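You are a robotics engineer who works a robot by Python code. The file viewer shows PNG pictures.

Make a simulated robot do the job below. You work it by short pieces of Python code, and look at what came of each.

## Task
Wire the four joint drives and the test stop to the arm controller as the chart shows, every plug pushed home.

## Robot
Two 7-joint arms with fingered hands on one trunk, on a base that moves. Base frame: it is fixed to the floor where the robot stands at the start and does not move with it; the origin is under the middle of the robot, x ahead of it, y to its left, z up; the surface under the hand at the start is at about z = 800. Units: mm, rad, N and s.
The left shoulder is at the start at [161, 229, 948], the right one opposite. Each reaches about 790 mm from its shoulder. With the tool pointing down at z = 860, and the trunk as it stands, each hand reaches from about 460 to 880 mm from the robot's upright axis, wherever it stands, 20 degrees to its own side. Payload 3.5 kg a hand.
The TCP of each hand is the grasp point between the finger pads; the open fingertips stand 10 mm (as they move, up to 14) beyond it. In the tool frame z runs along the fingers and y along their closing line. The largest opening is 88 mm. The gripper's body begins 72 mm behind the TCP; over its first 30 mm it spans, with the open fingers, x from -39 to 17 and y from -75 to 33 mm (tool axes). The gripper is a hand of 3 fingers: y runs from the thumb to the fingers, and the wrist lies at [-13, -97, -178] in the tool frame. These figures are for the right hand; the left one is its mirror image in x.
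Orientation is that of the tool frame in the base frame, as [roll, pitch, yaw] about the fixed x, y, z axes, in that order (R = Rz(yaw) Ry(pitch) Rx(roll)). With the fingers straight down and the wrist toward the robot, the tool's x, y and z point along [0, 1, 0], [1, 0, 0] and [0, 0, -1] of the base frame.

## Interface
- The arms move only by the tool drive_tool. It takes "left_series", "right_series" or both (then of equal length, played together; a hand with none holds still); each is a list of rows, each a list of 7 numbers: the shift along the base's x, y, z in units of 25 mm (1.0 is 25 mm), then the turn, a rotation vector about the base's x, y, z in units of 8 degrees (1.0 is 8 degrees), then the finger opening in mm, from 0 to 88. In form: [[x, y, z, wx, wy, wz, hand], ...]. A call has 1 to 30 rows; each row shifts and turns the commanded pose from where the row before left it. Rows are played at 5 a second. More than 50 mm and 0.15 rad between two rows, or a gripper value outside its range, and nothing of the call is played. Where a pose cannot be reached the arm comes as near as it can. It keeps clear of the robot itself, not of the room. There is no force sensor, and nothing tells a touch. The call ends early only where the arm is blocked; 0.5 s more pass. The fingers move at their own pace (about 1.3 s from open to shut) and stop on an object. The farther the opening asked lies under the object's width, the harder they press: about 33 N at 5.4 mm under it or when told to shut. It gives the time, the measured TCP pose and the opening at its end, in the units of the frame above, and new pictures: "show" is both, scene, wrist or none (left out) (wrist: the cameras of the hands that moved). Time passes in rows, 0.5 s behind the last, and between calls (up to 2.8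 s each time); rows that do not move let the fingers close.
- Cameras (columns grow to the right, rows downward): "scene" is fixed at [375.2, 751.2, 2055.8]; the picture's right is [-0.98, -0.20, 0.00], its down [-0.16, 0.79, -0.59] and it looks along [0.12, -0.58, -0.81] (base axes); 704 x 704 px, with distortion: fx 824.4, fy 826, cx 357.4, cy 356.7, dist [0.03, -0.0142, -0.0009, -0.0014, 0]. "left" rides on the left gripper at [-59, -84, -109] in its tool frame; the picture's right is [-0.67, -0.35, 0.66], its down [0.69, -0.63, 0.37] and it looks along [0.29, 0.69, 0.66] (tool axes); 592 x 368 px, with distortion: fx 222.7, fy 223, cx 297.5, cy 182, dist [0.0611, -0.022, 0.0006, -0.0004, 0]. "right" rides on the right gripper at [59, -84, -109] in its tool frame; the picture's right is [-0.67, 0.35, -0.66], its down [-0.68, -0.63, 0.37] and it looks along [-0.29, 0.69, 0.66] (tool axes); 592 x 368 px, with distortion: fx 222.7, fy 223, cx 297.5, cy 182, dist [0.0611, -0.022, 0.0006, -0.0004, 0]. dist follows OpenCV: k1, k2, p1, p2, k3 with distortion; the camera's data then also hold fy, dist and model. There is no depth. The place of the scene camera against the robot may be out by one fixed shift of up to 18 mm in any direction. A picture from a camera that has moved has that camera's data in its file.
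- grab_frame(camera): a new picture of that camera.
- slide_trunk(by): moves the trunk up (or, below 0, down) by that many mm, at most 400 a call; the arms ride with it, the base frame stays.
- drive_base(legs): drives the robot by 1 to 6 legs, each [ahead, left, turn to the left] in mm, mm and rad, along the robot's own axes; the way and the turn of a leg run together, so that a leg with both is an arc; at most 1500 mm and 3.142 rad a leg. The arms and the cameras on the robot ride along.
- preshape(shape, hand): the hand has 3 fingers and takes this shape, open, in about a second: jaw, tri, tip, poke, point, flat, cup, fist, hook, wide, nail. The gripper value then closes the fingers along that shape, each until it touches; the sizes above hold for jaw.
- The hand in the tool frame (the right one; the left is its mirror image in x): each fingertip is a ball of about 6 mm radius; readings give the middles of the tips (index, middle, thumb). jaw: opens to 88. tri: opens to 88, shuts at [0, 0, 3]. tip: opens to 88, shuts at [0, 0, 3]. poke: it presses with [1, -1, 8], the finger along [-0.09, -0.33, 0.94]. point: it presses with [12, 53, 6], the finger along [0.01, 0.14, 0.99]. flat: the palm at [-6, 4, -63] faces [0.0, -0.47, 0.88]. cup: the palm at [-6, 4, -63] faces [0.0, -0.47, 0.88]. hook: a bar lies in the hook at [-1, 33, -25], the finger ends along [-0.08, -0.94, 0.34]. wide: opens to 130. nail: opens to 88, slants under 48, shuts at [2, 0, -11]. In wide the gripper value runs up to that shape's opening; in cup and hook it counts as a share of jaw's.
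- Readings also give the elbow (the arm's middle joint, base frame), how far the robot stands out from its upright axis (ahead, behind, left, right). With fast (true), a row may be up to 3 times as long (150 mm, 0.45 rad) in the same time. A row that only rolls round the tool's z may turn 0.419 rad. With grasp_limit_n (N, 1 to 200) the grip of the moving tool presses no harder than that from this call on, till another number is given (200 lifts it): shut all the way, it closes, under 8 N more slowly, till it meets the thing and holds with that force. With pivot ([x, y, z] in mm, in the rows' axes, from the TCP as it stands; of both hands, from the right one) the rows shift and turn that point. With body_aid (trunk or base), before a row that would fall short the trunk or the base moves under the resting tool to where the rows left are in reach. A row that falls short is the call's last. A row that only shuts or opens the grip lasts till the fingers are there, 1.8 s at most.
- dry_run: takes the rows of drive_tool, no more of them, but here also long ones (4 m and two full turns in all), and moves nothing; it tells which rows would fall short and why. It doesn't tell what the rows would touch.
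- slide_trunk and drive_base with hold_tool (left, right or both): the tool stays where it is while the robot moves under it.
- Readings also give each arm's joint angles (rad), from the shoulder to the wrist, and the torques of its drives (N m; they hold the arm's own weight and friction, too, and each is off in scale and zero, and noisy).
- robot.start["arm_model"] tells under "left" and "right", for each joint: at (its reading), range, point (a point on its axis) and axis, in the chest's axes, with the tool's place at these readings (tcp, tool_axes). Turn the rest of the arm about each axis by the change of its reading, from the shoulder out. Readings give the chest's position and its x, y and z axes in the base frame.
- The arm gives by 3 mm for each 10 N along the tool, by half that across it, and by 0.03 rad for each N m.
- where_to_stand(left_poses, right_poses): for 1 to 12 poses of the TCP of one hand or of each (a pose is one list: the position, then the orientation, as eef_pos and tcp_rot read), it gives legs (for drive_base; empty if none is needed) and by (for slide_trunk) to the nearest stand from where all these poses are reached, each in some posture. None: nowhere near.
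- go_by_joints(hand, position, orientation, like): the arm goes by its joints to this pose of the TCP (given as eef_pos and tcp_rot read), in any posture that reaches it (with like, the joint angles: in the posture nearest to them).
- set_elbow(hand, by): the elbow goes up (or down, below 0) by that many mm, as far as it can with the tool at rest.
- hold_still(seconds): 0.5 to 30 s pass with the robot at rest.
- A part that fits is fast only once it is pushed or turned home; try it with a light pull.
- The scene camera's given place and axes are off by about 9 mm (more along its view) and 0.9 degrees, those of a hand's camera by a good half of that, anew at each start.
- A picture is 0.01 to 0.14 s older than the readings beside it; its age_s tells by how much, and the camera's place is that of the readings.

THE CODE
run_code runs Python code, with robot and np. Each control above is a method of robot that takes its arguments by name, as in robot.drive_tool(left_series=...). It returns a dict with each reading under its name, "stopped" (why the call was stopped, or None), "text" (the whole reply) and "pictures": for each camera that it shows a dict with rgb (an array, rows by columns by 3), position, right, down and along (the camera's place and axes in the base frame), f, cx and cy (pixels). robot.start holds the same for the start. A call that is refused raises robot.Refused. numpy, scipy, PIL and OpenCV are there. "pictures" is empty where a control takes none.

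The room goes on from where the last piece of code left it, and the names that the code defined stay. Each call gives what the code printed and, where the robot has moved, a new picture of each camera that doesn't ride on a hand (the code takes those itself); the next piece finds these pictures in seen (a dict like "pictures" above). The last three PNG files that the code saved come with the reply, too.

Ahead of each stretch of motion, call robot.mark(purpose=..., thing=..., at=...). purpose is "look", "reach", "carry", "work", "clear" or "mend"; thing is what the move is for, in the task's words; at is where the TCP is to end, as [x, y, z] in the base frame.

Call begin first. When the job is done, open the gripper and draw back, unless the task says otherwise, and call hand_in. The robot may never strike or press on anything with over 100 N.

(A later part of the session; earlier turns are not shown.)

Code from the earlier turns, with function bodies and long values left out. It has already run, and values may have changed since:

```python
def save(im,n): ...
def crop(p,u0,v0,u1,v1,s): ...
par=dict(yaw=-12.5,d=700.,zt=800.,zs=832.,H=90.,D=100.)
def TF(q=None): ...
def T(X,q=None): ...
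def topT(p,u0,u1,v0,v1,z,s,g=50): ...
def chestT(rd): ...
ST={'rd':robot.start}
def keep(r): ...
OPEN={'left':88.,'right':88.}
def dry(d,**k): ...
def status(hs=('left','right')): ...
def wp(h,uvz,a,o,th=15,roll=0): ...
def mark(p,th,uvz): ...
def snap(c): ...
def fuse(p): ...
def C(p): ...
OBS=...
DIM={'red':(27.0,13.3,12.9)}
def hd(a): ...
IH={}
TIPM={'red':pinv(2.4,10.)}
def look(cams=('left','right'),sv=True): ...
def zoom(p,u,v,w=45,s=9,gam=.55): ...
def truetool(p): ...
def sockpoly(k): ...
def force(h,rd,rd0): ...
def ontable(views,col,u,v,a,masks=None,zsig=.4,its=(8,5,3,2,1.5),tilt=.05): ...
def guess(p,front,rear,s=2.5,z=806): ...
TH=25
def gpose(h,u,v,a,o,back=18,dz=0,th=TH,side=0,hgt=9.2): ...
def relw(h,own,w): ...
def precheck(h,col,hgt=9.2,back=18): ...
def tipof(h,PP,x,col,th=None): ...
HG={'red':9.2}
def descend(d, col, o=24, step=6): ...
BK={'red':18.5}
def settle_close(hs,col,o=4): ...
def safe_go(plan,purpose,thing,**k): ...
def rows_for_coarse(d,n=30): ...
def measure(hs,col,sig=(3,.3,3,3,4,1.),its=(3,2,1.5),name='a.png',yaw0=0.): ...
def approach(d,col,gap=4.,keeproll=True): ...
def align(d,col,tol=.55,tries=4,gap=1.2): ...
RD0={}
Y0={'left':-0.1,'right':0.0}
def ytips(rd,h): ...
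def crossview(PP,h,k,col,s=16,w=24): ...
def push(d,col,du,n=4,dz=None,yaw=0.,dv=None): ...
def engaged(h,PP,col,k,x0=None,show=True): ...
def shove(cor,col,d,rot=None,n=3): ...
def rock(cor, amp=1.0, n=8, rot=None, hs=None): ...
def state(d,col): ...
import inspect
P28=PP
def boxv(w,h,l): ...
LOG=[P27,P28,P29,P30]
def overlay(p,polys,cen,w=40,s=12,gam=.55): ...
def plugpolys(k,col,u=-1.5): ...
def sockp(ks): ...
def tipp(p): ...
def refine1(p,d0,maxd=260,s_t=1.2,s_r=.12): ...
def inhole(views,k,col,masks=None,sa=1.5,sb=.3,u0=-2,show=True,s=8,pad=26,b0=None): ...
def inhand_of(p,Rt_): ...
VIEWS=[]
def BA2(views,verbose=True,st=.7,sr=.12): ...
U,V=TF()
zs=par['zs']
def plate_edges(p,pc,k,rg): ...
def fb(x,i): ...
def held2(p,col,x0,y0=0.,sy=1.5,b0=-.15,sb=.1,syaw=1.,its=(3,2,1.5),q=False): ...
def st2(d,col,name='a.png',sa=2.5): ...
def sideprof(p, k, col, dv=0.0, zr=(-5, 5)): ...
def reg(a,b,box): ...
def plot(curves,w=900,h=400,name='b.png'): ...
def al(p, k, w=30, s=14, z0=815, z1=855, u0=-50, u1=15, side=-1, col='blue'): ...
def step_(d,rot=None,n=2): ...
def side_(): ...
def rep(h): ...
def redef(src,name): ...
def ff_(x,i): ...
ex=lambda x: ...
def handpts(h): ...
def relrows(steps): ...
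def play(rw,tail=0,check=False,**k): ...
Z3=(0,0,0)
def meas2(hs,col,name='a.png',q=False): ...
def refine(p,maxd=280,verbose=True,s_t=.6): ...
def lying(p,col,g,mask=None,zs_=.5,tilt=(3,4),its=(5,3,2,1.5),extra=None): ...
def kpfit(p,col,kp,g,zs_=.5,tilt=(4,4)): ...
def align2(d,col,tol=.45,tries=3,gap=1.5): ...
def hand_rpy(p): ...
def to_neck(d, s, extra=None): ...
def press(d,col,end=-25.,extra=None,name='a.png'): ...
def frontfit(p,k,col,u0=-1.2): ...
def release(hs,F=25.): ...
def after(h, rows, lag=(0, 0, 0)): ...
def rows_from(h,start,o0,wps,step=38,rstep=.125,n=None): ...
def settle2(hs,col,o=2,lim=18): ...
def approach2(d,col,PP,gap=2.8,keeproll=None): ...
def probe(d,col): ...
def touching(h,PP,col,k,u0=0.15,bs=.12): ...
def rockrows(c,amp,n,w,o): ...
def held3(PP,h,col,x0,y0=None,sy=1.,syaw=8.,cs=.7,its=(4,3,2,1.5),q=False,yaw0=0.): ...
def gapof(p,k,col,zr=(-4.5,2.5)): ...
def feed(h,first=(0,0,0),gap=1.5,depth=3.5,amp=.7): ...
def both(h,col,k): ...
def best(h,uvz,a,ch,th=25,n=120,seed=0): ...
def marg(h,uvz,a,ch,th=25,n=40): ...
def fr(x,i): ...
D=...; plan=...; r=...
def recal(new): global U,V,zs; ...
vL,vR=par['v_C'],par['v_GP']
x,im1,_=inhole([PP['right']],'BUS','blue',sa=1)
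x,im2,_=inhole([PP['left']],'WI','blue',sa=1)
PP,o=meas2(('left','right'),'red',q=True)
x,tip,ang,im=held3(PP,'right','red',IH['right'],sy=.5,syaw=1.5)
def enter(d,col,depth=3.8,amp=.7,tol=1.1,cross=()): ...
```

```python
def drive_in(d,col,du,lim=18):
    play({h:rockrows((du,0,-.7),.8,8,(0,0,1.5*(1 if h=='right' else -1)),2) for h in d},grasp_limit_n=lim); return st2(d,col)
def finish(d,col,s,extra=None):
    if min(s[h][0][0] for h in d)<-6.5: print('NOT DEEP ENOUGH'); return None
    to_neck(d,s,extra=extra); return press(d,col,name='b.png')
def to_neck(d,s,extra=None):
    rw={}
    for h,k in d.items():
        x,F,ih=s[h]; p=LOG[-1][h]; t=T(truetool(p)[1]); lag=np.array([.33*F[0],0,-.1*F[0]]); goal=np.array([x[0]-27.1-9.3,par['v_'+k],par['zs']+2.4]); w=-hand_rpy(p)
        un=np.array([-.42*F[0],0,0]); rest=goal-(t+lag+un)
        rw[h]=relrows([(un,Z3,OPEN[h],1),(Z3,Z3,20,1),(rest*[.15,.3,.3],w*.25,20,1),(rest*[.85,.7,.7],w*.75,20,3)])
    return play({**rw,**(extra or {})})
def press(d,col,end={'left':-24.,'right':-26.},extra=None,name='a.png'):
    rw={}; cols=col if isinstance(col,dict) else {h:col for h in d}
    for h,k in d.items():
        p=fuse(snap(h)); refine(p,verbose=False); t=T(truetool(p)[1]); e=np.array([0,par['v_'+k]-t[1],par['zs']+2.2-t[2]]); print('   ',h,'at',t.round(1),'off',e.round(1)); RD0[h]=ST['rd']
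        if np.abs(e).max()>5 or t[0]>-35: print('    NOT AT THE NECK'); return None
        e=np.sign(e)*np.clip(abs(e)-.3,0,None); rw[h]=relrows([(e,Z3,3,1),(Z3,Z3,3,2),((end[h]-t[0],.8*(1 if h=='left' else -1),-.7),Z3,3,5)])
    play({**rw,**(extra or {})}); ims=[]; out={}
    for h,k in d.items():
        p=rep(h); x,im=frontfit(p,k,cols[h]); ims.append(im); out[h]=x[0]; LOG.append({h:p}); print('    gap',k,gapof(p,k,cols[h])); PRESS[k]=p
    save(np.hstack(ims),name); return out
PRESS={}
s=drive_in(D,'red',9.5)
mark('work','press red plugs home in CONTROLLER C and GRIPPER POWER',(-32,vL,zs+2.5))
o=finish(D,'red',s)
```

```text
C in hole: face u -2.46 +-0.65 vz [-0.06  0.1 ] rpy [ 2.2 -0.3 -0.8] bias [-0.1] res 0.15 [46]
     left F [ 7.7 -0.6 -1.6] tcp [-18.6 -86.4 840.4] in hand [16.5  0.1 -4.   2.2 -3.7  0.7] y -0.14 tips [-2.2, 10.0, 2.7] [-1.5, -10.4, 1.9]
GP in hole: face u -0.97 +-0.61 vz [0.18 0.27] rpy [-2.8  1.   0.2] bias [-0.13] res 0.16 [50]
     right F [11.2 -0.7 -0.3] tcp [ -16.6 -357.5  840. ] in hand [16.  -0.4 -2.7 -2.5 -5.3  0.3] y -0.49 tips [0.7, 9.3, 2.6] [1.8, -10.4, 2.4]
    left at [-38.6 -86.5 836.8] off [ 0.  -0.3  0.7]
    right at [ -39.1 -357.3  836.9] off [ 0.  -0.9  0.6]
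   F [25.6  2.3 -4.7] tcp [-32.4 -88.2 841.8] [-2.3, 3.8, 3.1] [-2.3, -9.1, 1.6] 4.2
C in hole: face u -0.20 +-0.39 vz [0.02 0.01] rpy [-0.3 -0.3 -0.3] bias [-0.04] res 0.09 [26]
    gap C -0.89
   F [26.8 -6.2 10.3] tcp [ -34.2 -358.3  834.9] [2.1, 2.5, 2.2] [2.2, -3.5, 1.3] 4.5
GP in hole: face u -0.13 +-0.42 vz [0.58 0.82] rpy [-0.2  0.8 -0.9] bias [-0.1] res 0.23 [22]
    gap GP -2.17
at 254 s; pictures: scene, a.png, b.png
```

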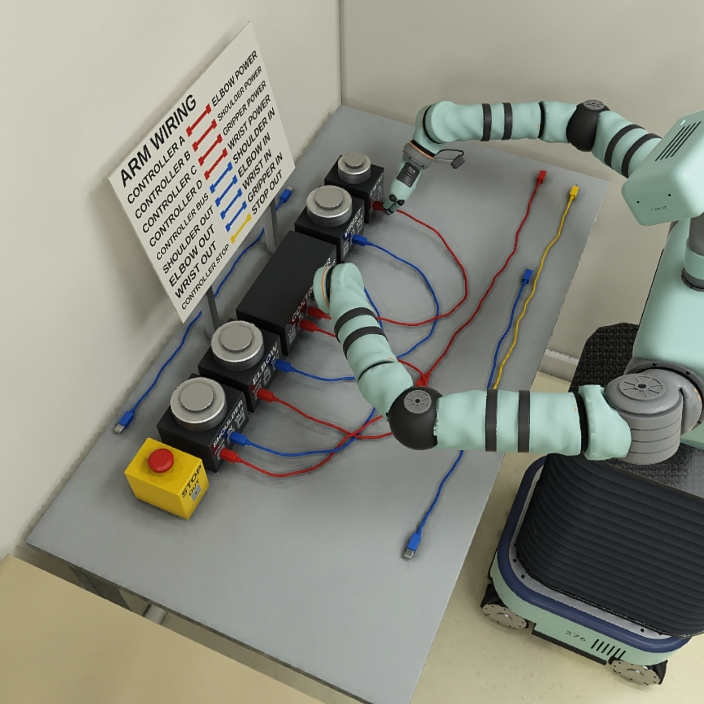

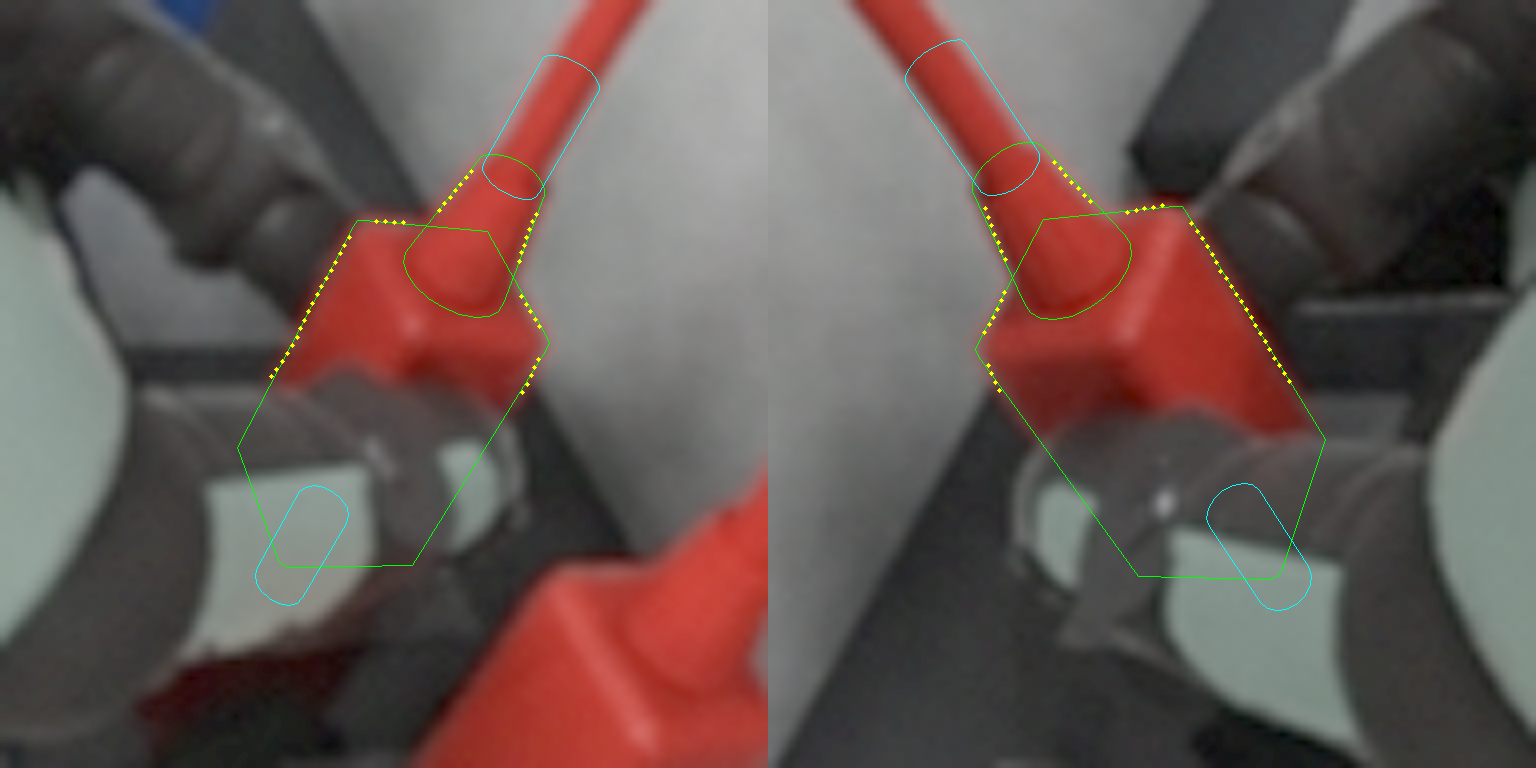

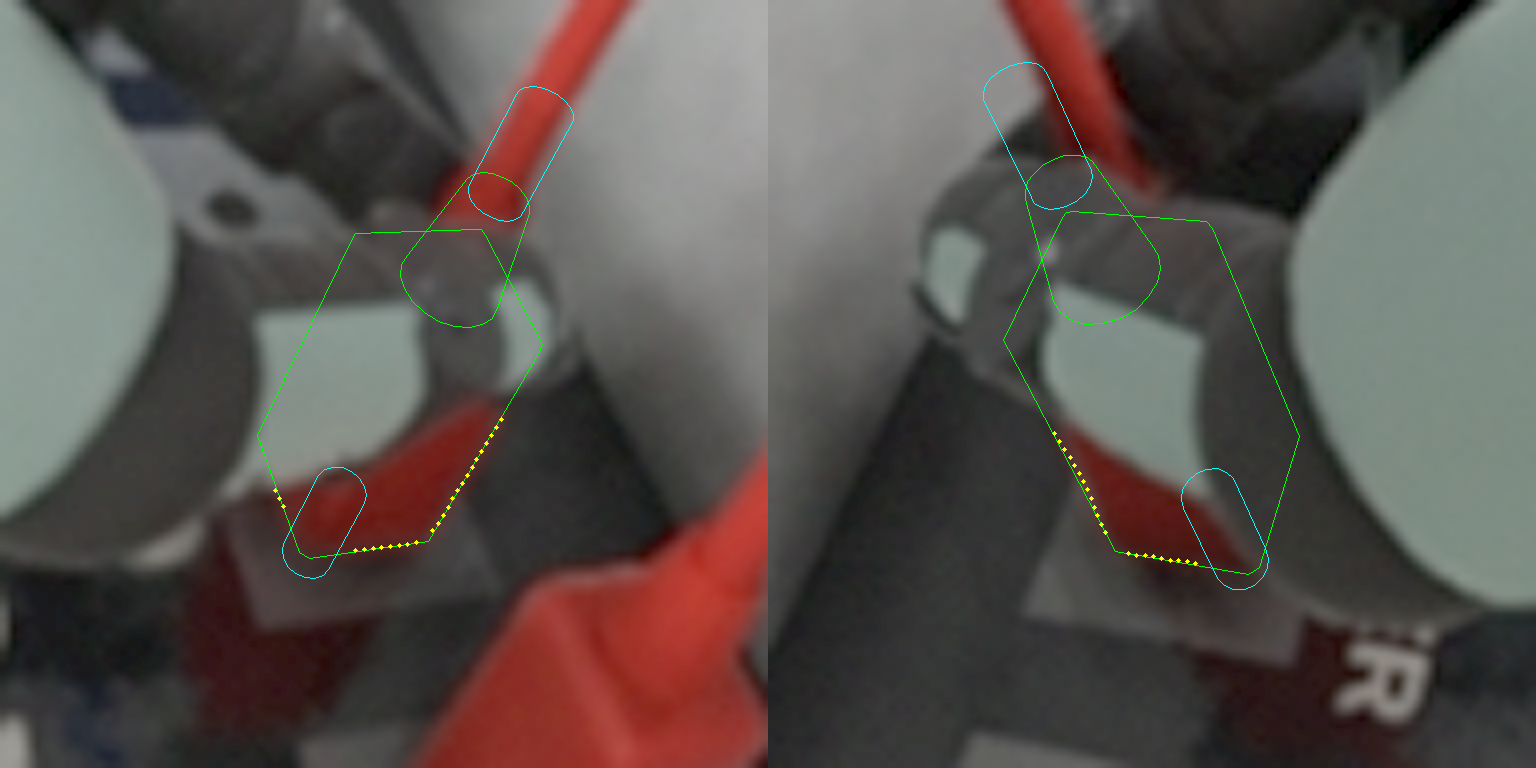

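```python
def hop(dv,F=25.,dz=0.):
    return relrows([((-9,0,0),Z3,3,1),((-6,0,0),Z3,19,2),((-1,0,16),Z3,19,2),((0,dv*.25,7),Z3,19,1),((0,dv*.5,0),Z3,19,2),((0,dv*.25,-7),Z3,19,1),((1.5,0,-15.5+dz),Z3,19,2)])
L=hop(par['v_B']-par['v_C']-.6,dz=.3)
R_=relrows([((-9,0,0),Z3,3,1),((-4,.8,.5),Z3,19,2),((0,0,1),Z3,19,1)])
mark('work','press red plug home in CONTROLLER B',(-39,par['v_B'],zs+2.5))
play({'left':L,'right':R_},check=True)
PP=look(sv=False)
for h in PP: refine(PP[h],verbose=False)
LOG.append(PP); print([T(truetool(p)[1]).round(1) for p in PP.values()],force('right',ST['rd'],RD0['right']))
x,im,_=inhole([PP['left']],'GP','red',sa=2); print(gapof(PP['left'],'GP','red'))
save(np.hstack([im,zoom(PP['right'],285,230,48,8)]),'a.png')
```

```text
[array([-39.3, -52.3, 838.1]), array([ -39.4, -358.5,  838.3])] [ 0.7 -0.1 -0.3]
GP in hole: face u -2.02 +-4.00 vz [-0.01  0.11] rpy [-0.6  3.6  0.6] bias [-0.04] res 0.11 [25]
-1.89
at 257 s; pictures: scene, a.png
```

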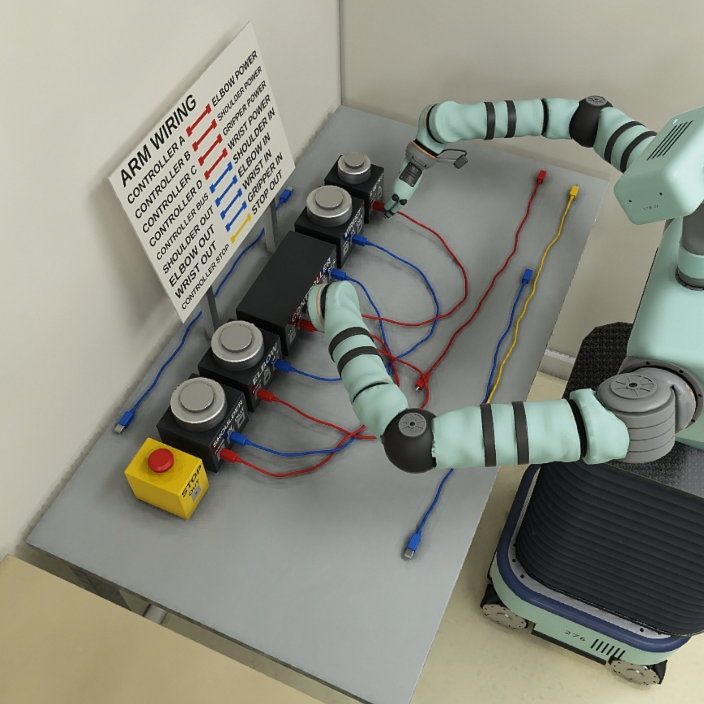

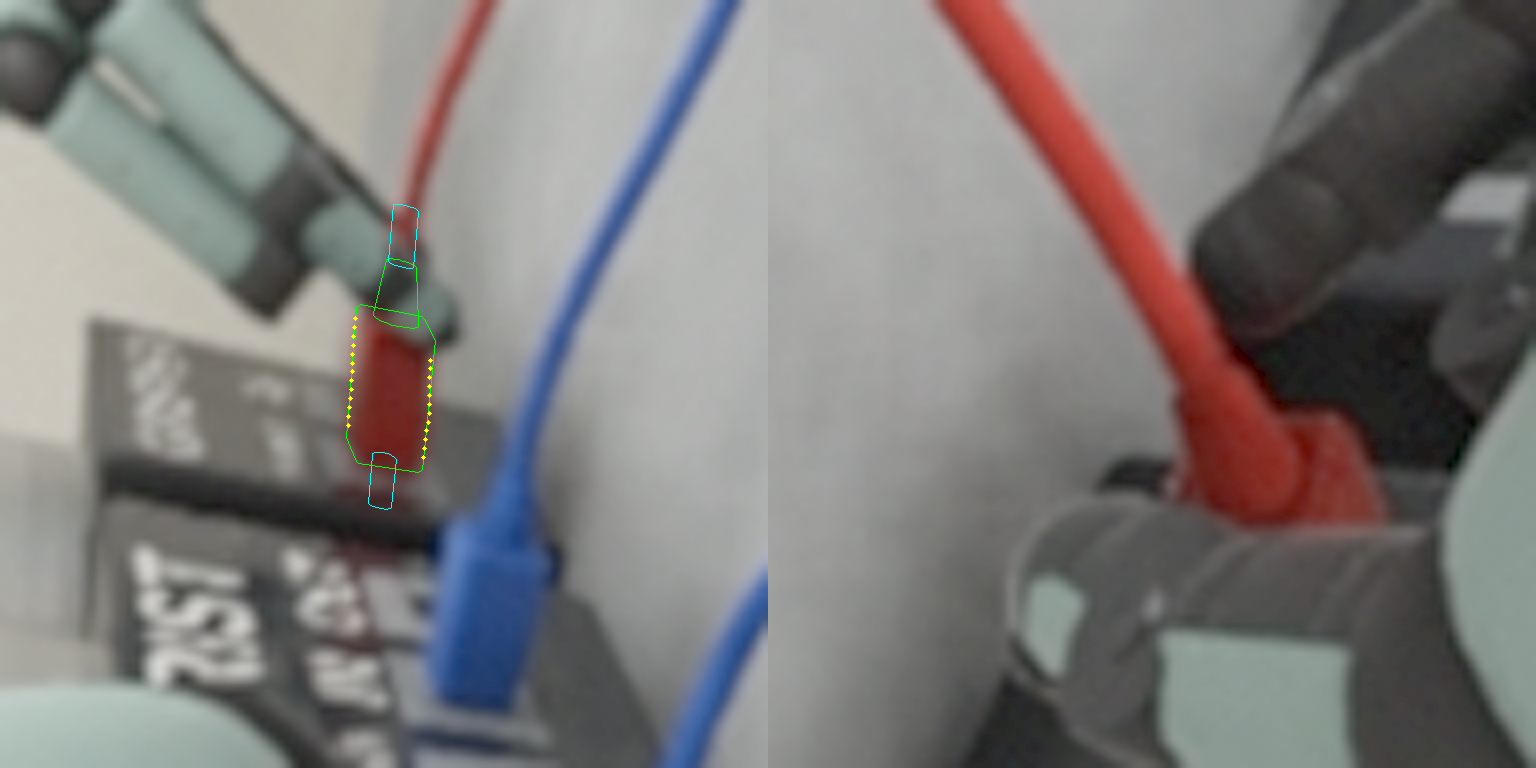

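```python
def press(d,col,end={'left':-24.5,'right':-26.5},extra=None,name='a.png',o=6.5,dz={}):
    rw={}; cols=col if isinstance(col,dict) else {h:col for h in d}
    for h,k in d.items():
        p=fuse(snap(h)); refine(p,verbose=False); t=T(truetool(p)[1]); e=np.array([0,par['v_'+k]-t[1],par['zs']+2.5+dz.get(h,0)-t[2]]); print('   ',h,'at',t.round(1),'off',e.round(1)); RD0[h]=ST['rd']
        if np.abs(e).max()>5 or t[0]>-35: print('    NOT AT THE NECK'); return None
        e=np.sign(e)*np.clip(abs(e)-.3,0,None); rw[h]=relrows([(e,Z3,o,1),(Z3,Z3,o,1),((end[h]-t[0],.8*(1 if h=='left' else -1),-1.),Z3,o,5)])
    play({**rw,**(extra or {})}); ims=[]; out={}
    for h,k in d.items():
        p=rep(h); x,im=frontfit(p,k,cols[h]); ims.append(im); out[h]=x[0]; LOG.append({h:p}); print('    gap',k,gapof(p,k,cols[h])); PRESS[k]=p
    save(np.hstack(ims),name); return out
o=press({'left':'B','right':'GP'},'red',dz={'right':1.5,'left':-.7})
```

```text
left at [-39.3 -52.3 838.2] off [ 0.  -0.4 -1.1]
    right at [ -39.4 -358.5  838.3] off [0.  0.3 1. ]
   F [21.2  2.3 -2.8] tcp [-32.9 -53.  839.8] [-1.6, 6.4, 3.3] [-2.6, -9.0, 3.3] 4.9
B in hole: face u -0.47 +-0.40 vz [0.02 0.04] rpy [-0.1 -0.4 -0.5] bias [-0.02] res 0.24 [26]
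    gap B -1.15
   F [15.  -3.   2.7] tcp [ -33.1 -359.   839.3] [0.5, 7.6, 4.6] [2.3, -9.4, 3.0] 4.3
GP in hole: face u 0.24 +-0.60 vz [0.01 0.03] rpy [ 0.6 -0.   0. ] bias [-0.05] res 0.24 [8]
    gap GP -0.6
at 259 s; pictures: scene, a.png
```

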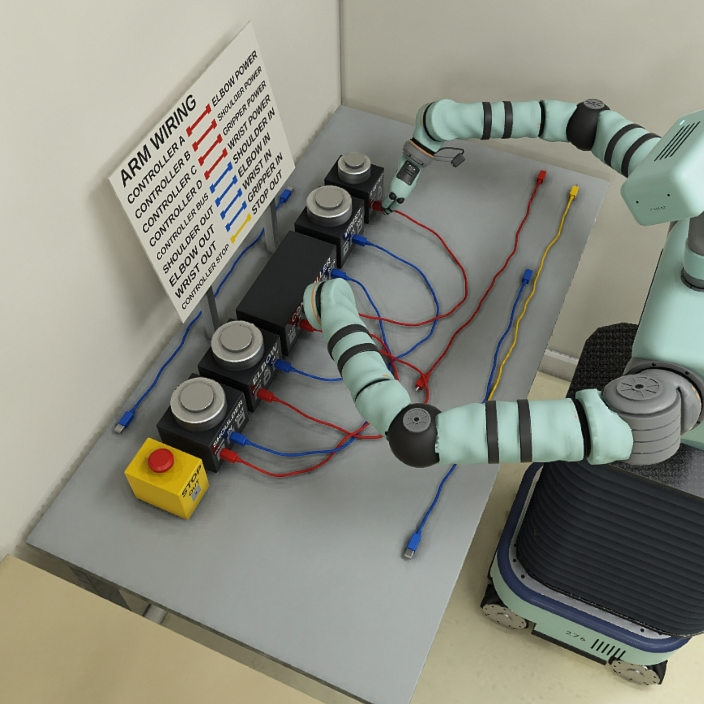

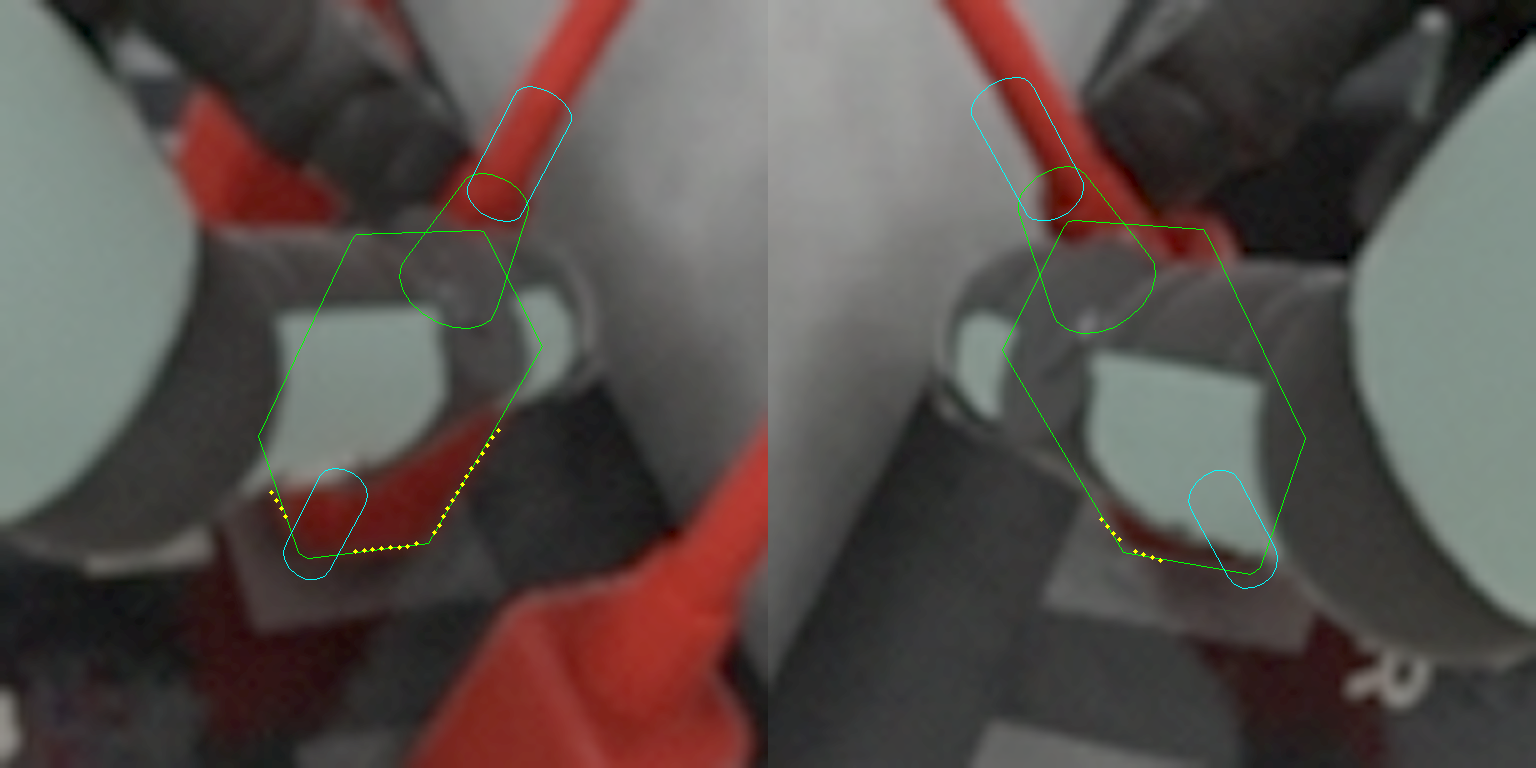

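```python
x,im,_=inhole([PRESS['B']],'A','red'); x,im,_=inhole([PRESS['B'],P28['right']],'A','red'); print(gapof(PRESS['B'],'A','red'))
x,im,_=inhole([PRESS['C']],'B','red'); print('(B before, same view)',gapof(PRESS['C'],'B','red'))
x,im,_=inhole([p for Q_ in LOG for p in Q_.values() if p['cam']=='left' and abs(T(truetool(p)[1])[1]-81)<3 and T(truetool(p)[1])[0]>-45][:3]+[P28['right']],'EP','red')
sc=fuse(snap('scene')); save(topT(C(sc),-450,40,-700,330,803,1.5),'top.png')
```

```text
A in hole: face u -1.07 +-0.42 vz [ 0.14 -0.01] rpy [-1.8 -0.  -1.6] bias [0.24] res 0.14 [91]
A in hole: face u -1.52 +-0.10 vz [ 0.16 -0.02] rpy [-2.9  1.3 -2.3] bias [0.3  0.03] res 0.2 [90, 59]
-0.51
B in hole: face u -1.81 +-0.39 vz [ 0.19 -0.05] rpy [-0.7 -2.2 -0.3] bias [0.11] res 0.15 [97]
(B before, same view) -1.37
EP in hole: face u -1.56 +-0.14 vz [0.44 0.05] rpy [ 2.5 -0.9 -0.1] bias [0.29 0.26 0.33 0.15] res 0.23 [67, 75, 86, 43]
at 259 s; pictures: top.png
```

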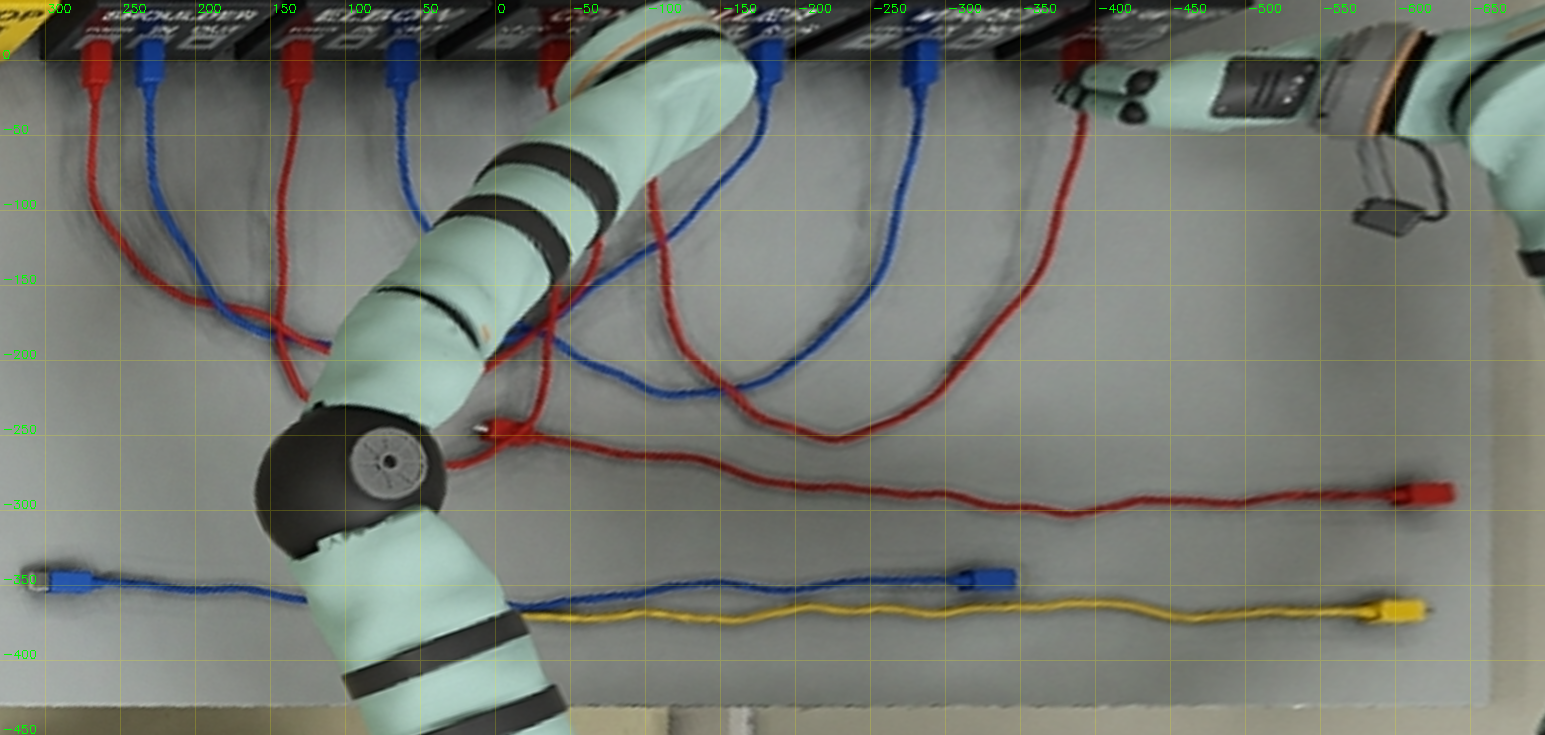

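```python
def hop(dv,o=6.5,dz=0.):
    return relrows([((-9,0,0),Z3,o,1),((-5,0,0),Z3,19,1),((-1.5,0,16),Z3,19,2),((0,dv*.25,7),Z3,19,1),((0,dv*.5,0),Z3,19,2),((0,dv*.25,-7),Z3,19,1),((1.5,0,-15+dz),Z3,19,2)])
def release(hs):
    return {h:relrows([((-8,0,0),Z3,OPEN[h],1),((-4,0,0),Z3,24,1),((-2,0,8),Z3,24,1),((-5,0,16),Z3,24,1)]) for h in hs}
mark('work','press red plug home in CONTROLLER A',(-39,par['v_A'],zs+2.5))
R_=np.r_[release(['right'])['right'],relrows([((-75,0,22),(0,0,-12),24,6)])]
play({'left':hop(par['v_A']-par['v_B']-.6),'right':R_},check=True)
p=fuse(snap('left')); refine(p,verbose=False); x,im1,_=inhole([p],'B','red'); x,im2,_=inhole([p],'C','red')
o=press({'left':'A'},'red',dz={'left':-.7})
```

```text
B in hole: face u -0.94 +-0.44 vz [ 0.14 -0.27] rpy [-0.3 -2.  -1.6] bias [0.05] res 0.3 [25]
C in hole: face u -1.38 +-0.46 vz [ 0.14 -0.3 ] rpy [-1.4 -2.4 -0.7] bias [0.07] res 0.31 [15]
    left at [-38.6 -17.5 837.3] off [ 0.  -1.1 -0.2]
   F [ 2.3 -0.7  0.2] tcp [-24.2 -18.6 836.8] [0.1, 11.1, 3.2] [0.5, -11.3, 4.2] 4.5
A in hole: face u -1.20 +-4.00 vz [0. 0.] rpy [0. 0. 0.] bias [-0.05] res nan [0]
    gap A -7.32
at 264 s; pictures: scene, a.png
```

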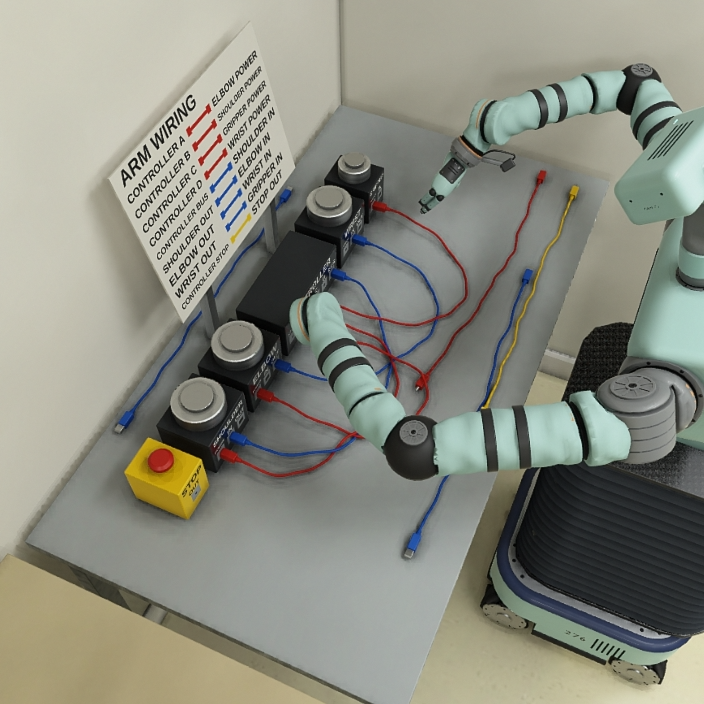

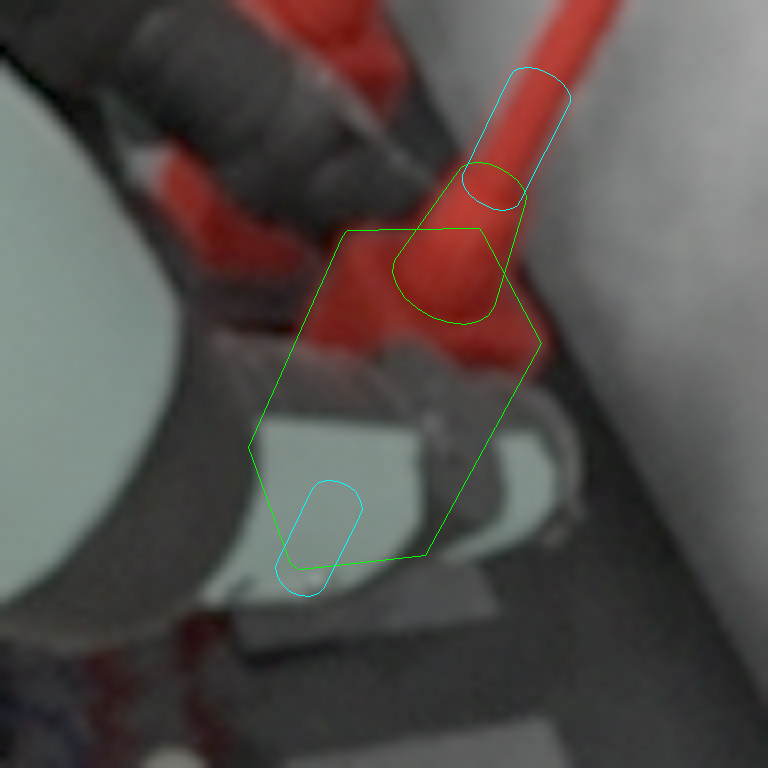

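```python
redef(inspect.getsource(press).replace("o=6.5","o=4.5").replace("(Z3,Z3,o,1),","(Z3,Z3,o,2),"),'press')
mark('mend','press red plug home in CONTROLLER A',(-33,par['v_A'],zs+2.5))
play({'left':relrows([(Z3,Z3,19,2),((-15,-.5,.8),Z3,19,3)])})
o=press({'left':'A'},'red',dz={'left':-.5})
```

```text
left at [-38.8 -19.6 836.8] off [0.  1.  0.5]
   F [13.1 -2.7  3.2] tcp [-30.  -16.6 834.6] [-5.7, 3.3, 2.0] [-5.8, -3.4, 1.2] 5.4
A in hole: face u -0.67 +-0.43 vz [-0.22  0.32] rpy [-1.3  0.1  0.1] bias [-0.08] res 0.43 [26]
    gap A -1.69
at 268 s; pictures: scene, a.png
```

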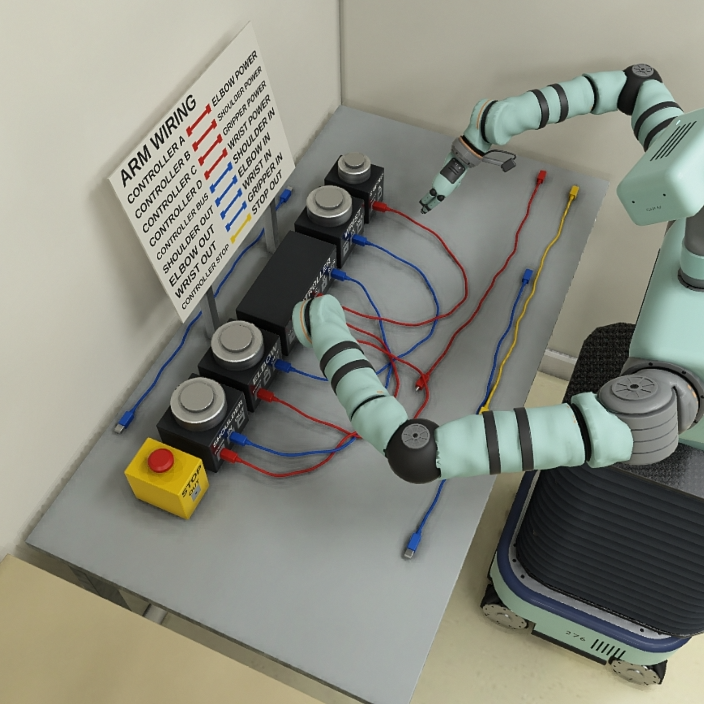

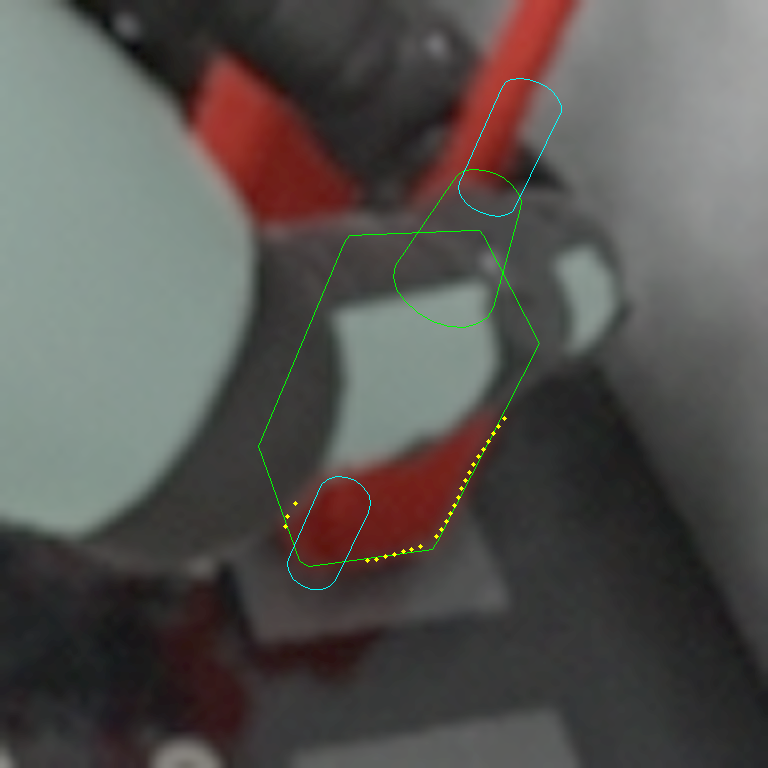

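```python
redef(inspect.getsource(press).replace("par['zs']+2.5+dz","par['zs']+3.3+dz").replace(",-1.),Z3,o,5)",",-.4),Z3,o,5)"),'press')
redef(inspect.getsource(to_neck).replace("par['zs']+2.4","par['zs']+3.3"),'to_neck')
mark('clear','CONTROLLER A plug',(-70,-19,885))
play({'left':relrows([((-9,0,0),Z3,4.5,1),((-4,0,0),Z3,24,2),((-2,0,9),Z3,24,1),((-10,0,20),Z3,24,1),((-22,-6,18),(0,0,6),24,1)])},grasp_limit_n=12)
mark('reach','last red cable, right plug',(-289,-614,843))
r=keep(robot.drive_base(legs=[[0,95,0]])); print(T(np.r_[r['robot x, y, heading'][:2],0])); status()
sc=fuse(snap('scene')); save(topT(C(sc),-330,-250,-660,-560,805,9,g=10),'a.png')
plan={'right':[wp('right',(-215,-480,900),hd(-55),24,TH),gpose('right',-289,-632,-89,24,back=18,dz=32,hgt=11.5)],
      'left':[wp('left',(-170,-5,895),hd(48),24,TH),wp('left',(-258,-100,862),hd(85),24,TH)]}
dry(plan)
for h in plan:
    m=marg(h,T(plan[h][-1][0]),{'right':-89,'left':85}[h],chestT(ST['rd'])); print(h,m[0].round(2),m[1].round(2),m[2].round(0))
```

```text
[-695.99  -39.74    0.  ]
left T [-72.4  71.8 881.5] open 24.4 elbow [-343.  373. 1066.] q [ 1.52  1.05 -1.2   1.65  1.81 -0.88 -0.47]
right T [-119.9 -264.7  882.5] open 22.1 elbow [-426. -526. 1066.] q [ 1.24  1.38 -0.97  1.88  1.86 -0.9  -0.52]
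13 rows: every row is in reach
left fingertips at the last pose, as now bent (base frame): [[406.0, -201.0, 859.0], [382.0, -206.0, 902.0], [370.0, -190.0, 861.0]]
right fingertips at the last pose, as now bent (base frame): [[255.0, -694.0, 841.0], [237.0, -677.0, 883.0], [218.0, -685.0, 842.0]]
right 0.42 [ 1.2   2.15 -1.58  2.07  0.86 -0.55  0.96] [-618. -553. 1181.]
left 0.61 [ 2.19  0.22 -1.74  1.75  1.92 -1.94  2.4 ] [-317.   94. 1166.]
at 272 s; pictures: scene, a.png
```

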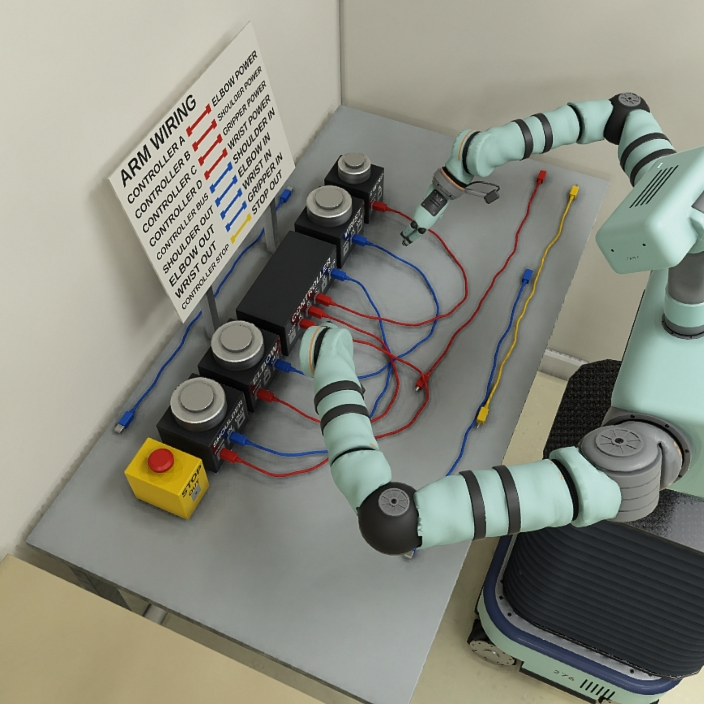

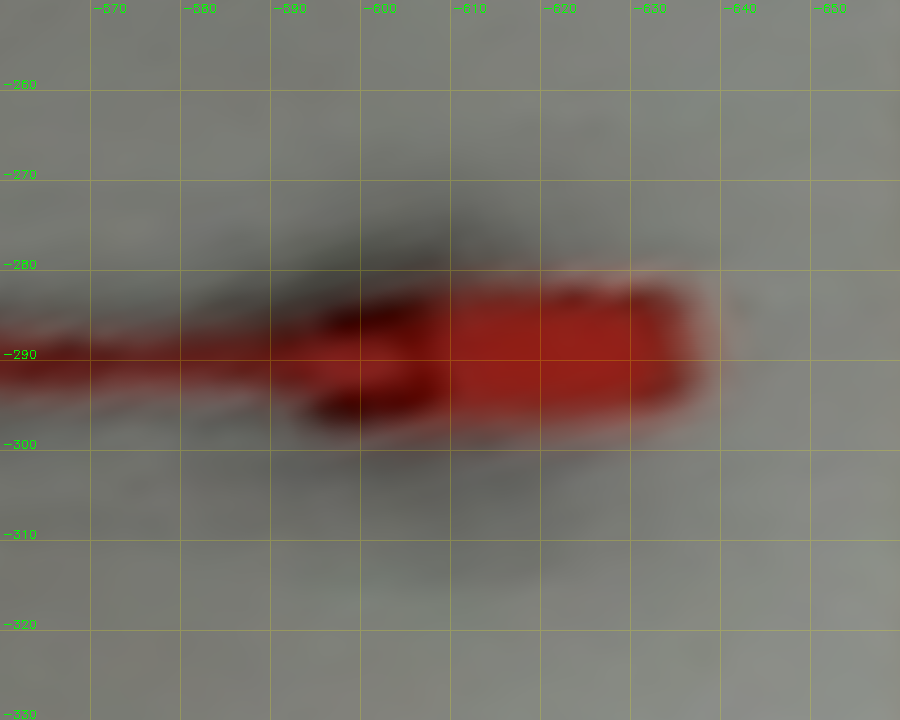

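```python
import inspect
print(DIM,TIPM,HG,BK,TH)
sc=snap('scene'); save(crop(sc,0,0,704,704,2),'scene.png')
```

```text
{'red': (27.25, 13.45, 13.3, 10.4, 4.35, 2.85), 'blue': (27.1, 13.3, 13.0, 10.3, 4.25, 2.8)} {'red': array([[ 0.  ,  2.4 ,  0.  ],
       [ 0.  ,  2.22,  0.92],
       [ 0.  ,  1.7 ,  1.7 ],
       [ 0.  ,  0.92,  2.22],
       [ 0.  ,  0.  ,  2.4 ],
       [ 0.  , -0.92,  2.22],
       [ 0.  , -1.7 ,  1.7 ],
       [ 0.  , -2.22,  0.92],
       [ 0.  , -2.4 ,  0.  ],
       [ 0.  , -2.22, -0.92],
       [ 0.  , -1.7 , -1.7 ],
       [ 0.  , -0.92, -2.22],
       [ 0.  , -0.  , -2.4 ],
       [ 0.  ,  0.92, -2.22],
       [ 0.  ,  1.7 , -1.7 ],
       [ 0.  ,  2.22, -0.92],
       [10.  ,  2.4 ,  0.  ],
       [10.  ,  2.22,  0.92],
       [10.  ,  1.7 ,  1.7 ],
       [10.  ,  0.92,  2.22],
       [10.  ,  0.  ,  2.4 ],
       [10.  , -0.92,  2.22],
       [10.  , -1.7 ,  1.7 ],
       [10.  , -2.22,  0.92],
       [10.  , -2.4 ,  0.  ],
       [10.  , -2.22, -0.92],
       [10.  , -1.7 , -1.7 ],
       [10.  , -0.92, -2.22],
       [10.  , -0.  , -2.4 ],
       [10.  ,  0.92, -2.22],
       [10.  ,  1.7 , -1.7 ],
       [10.  ,  2.22, -0.92]]), 'blue': array([[ 0. , -6. , -3.5],
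       [ 0. , -6. ,  3.5],
       [ 0. ,  6. , -3.5],
       [ 0. ,  6. ,  3.5],
       [12. , -6. , -3.5],
       [12. , -6. ,  3.5],
       [12. ,  6. , -3.5],
       [12. ,  6. ,  3.5]])} {'red': 11.9, 'blue': 11.7} {'red': 18.5, 'blue': 18.5} 25
at 272 s; pictures: scene.png
```

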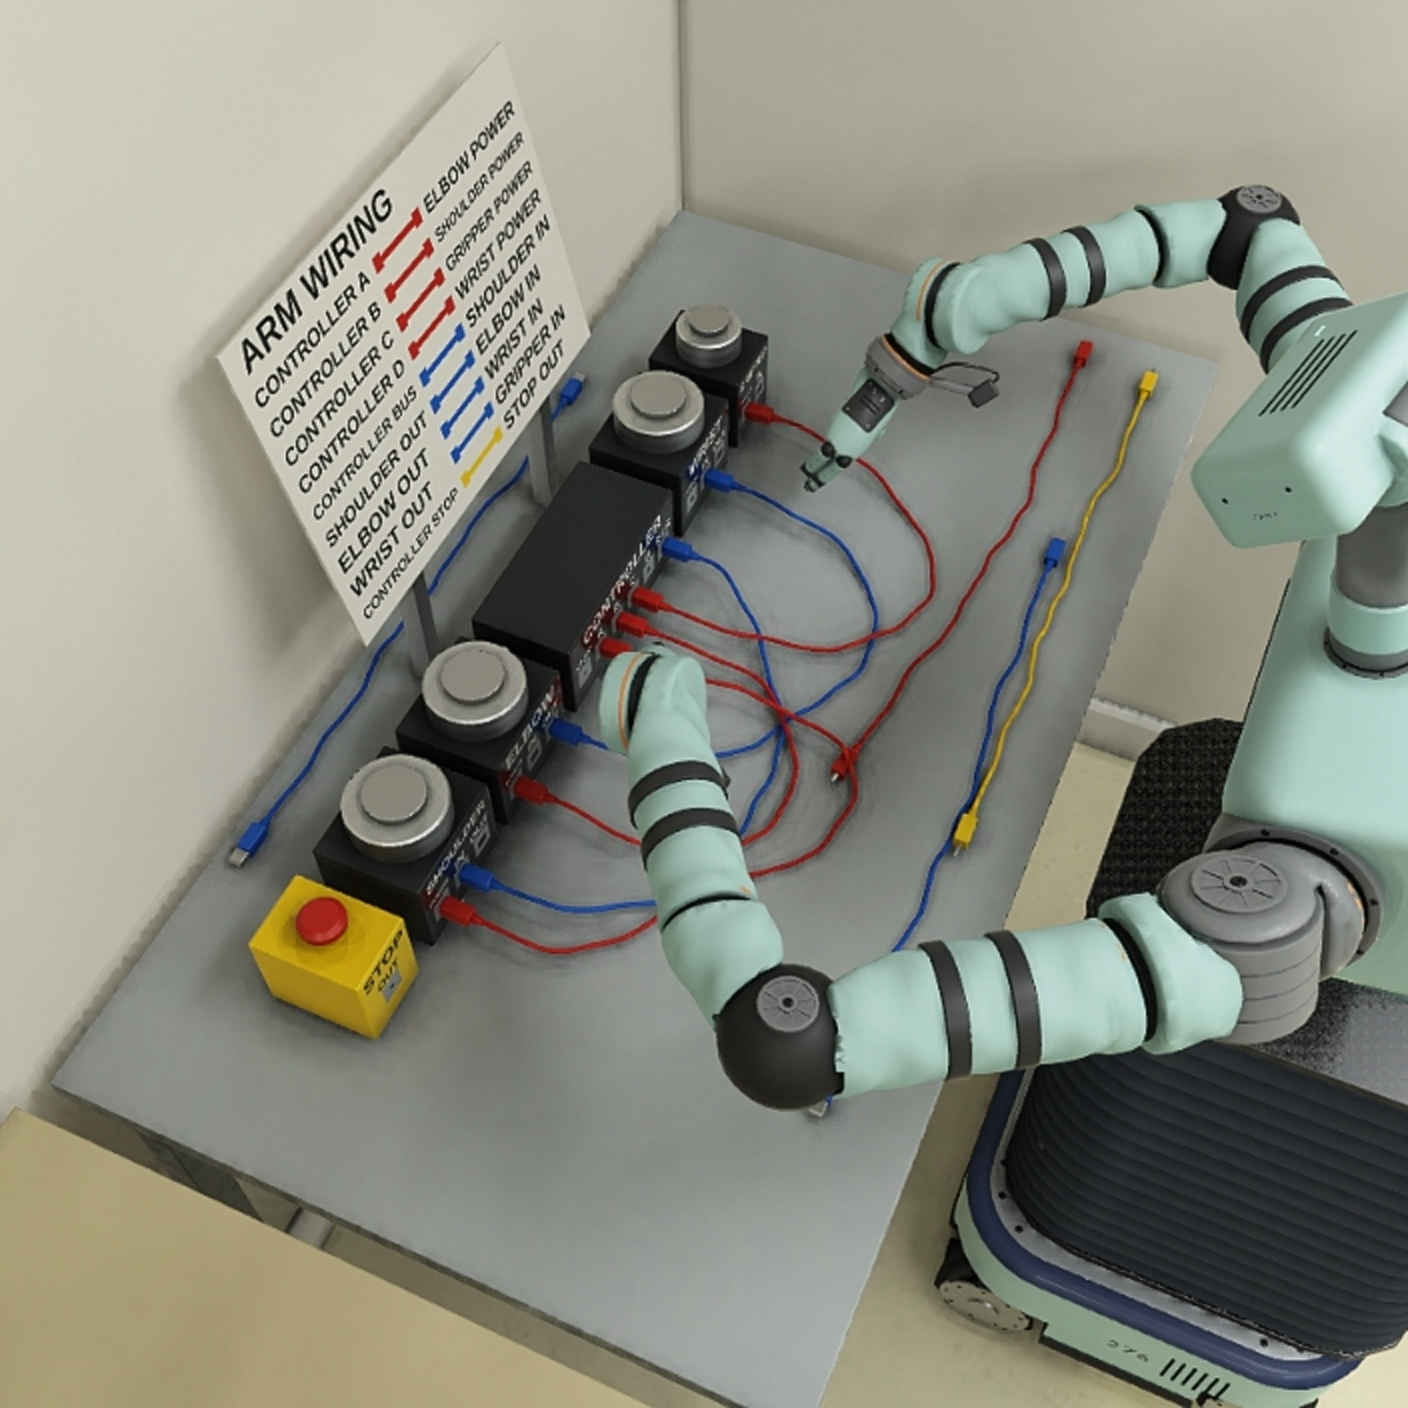

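```python
for h in plan: print(h,[T(w[0]).round(0) for w in plan[h]])
plan={'right':plan['right'],'left':plan['left']}
r=safe_go(plan,'reach','red lead for controller D to wrist power')
PP=look()
```

```text
right [array([-215., -480.,  900.]), array([-289., -614.,  844.])]
left [array([-170.,   -5.,  895.]), array([-258., -100.,  862.])]
right T [-289.9 -614.6  845. ] open 22.1 elbow [-615. -549. 1195.] q [ 1.01  2.17 -1.41  2.09  0.8  -0.52  1.05]
left T [-256.8 -100.8  861.8] open 24.4 elbow [-309.  104. 1147.] q [ 2.11  0.24 -1.66  1.77  1.93 -2.09  2.46]
  err right [-0.6 -0.6  1.5] [ 0.1 -0.1 -0.1]
  err left [ 1.2 -0.8 -0.2] [ 0.2 -0.2 -0.2]
at 275 s; pictures: scene, left.png, right.png
```

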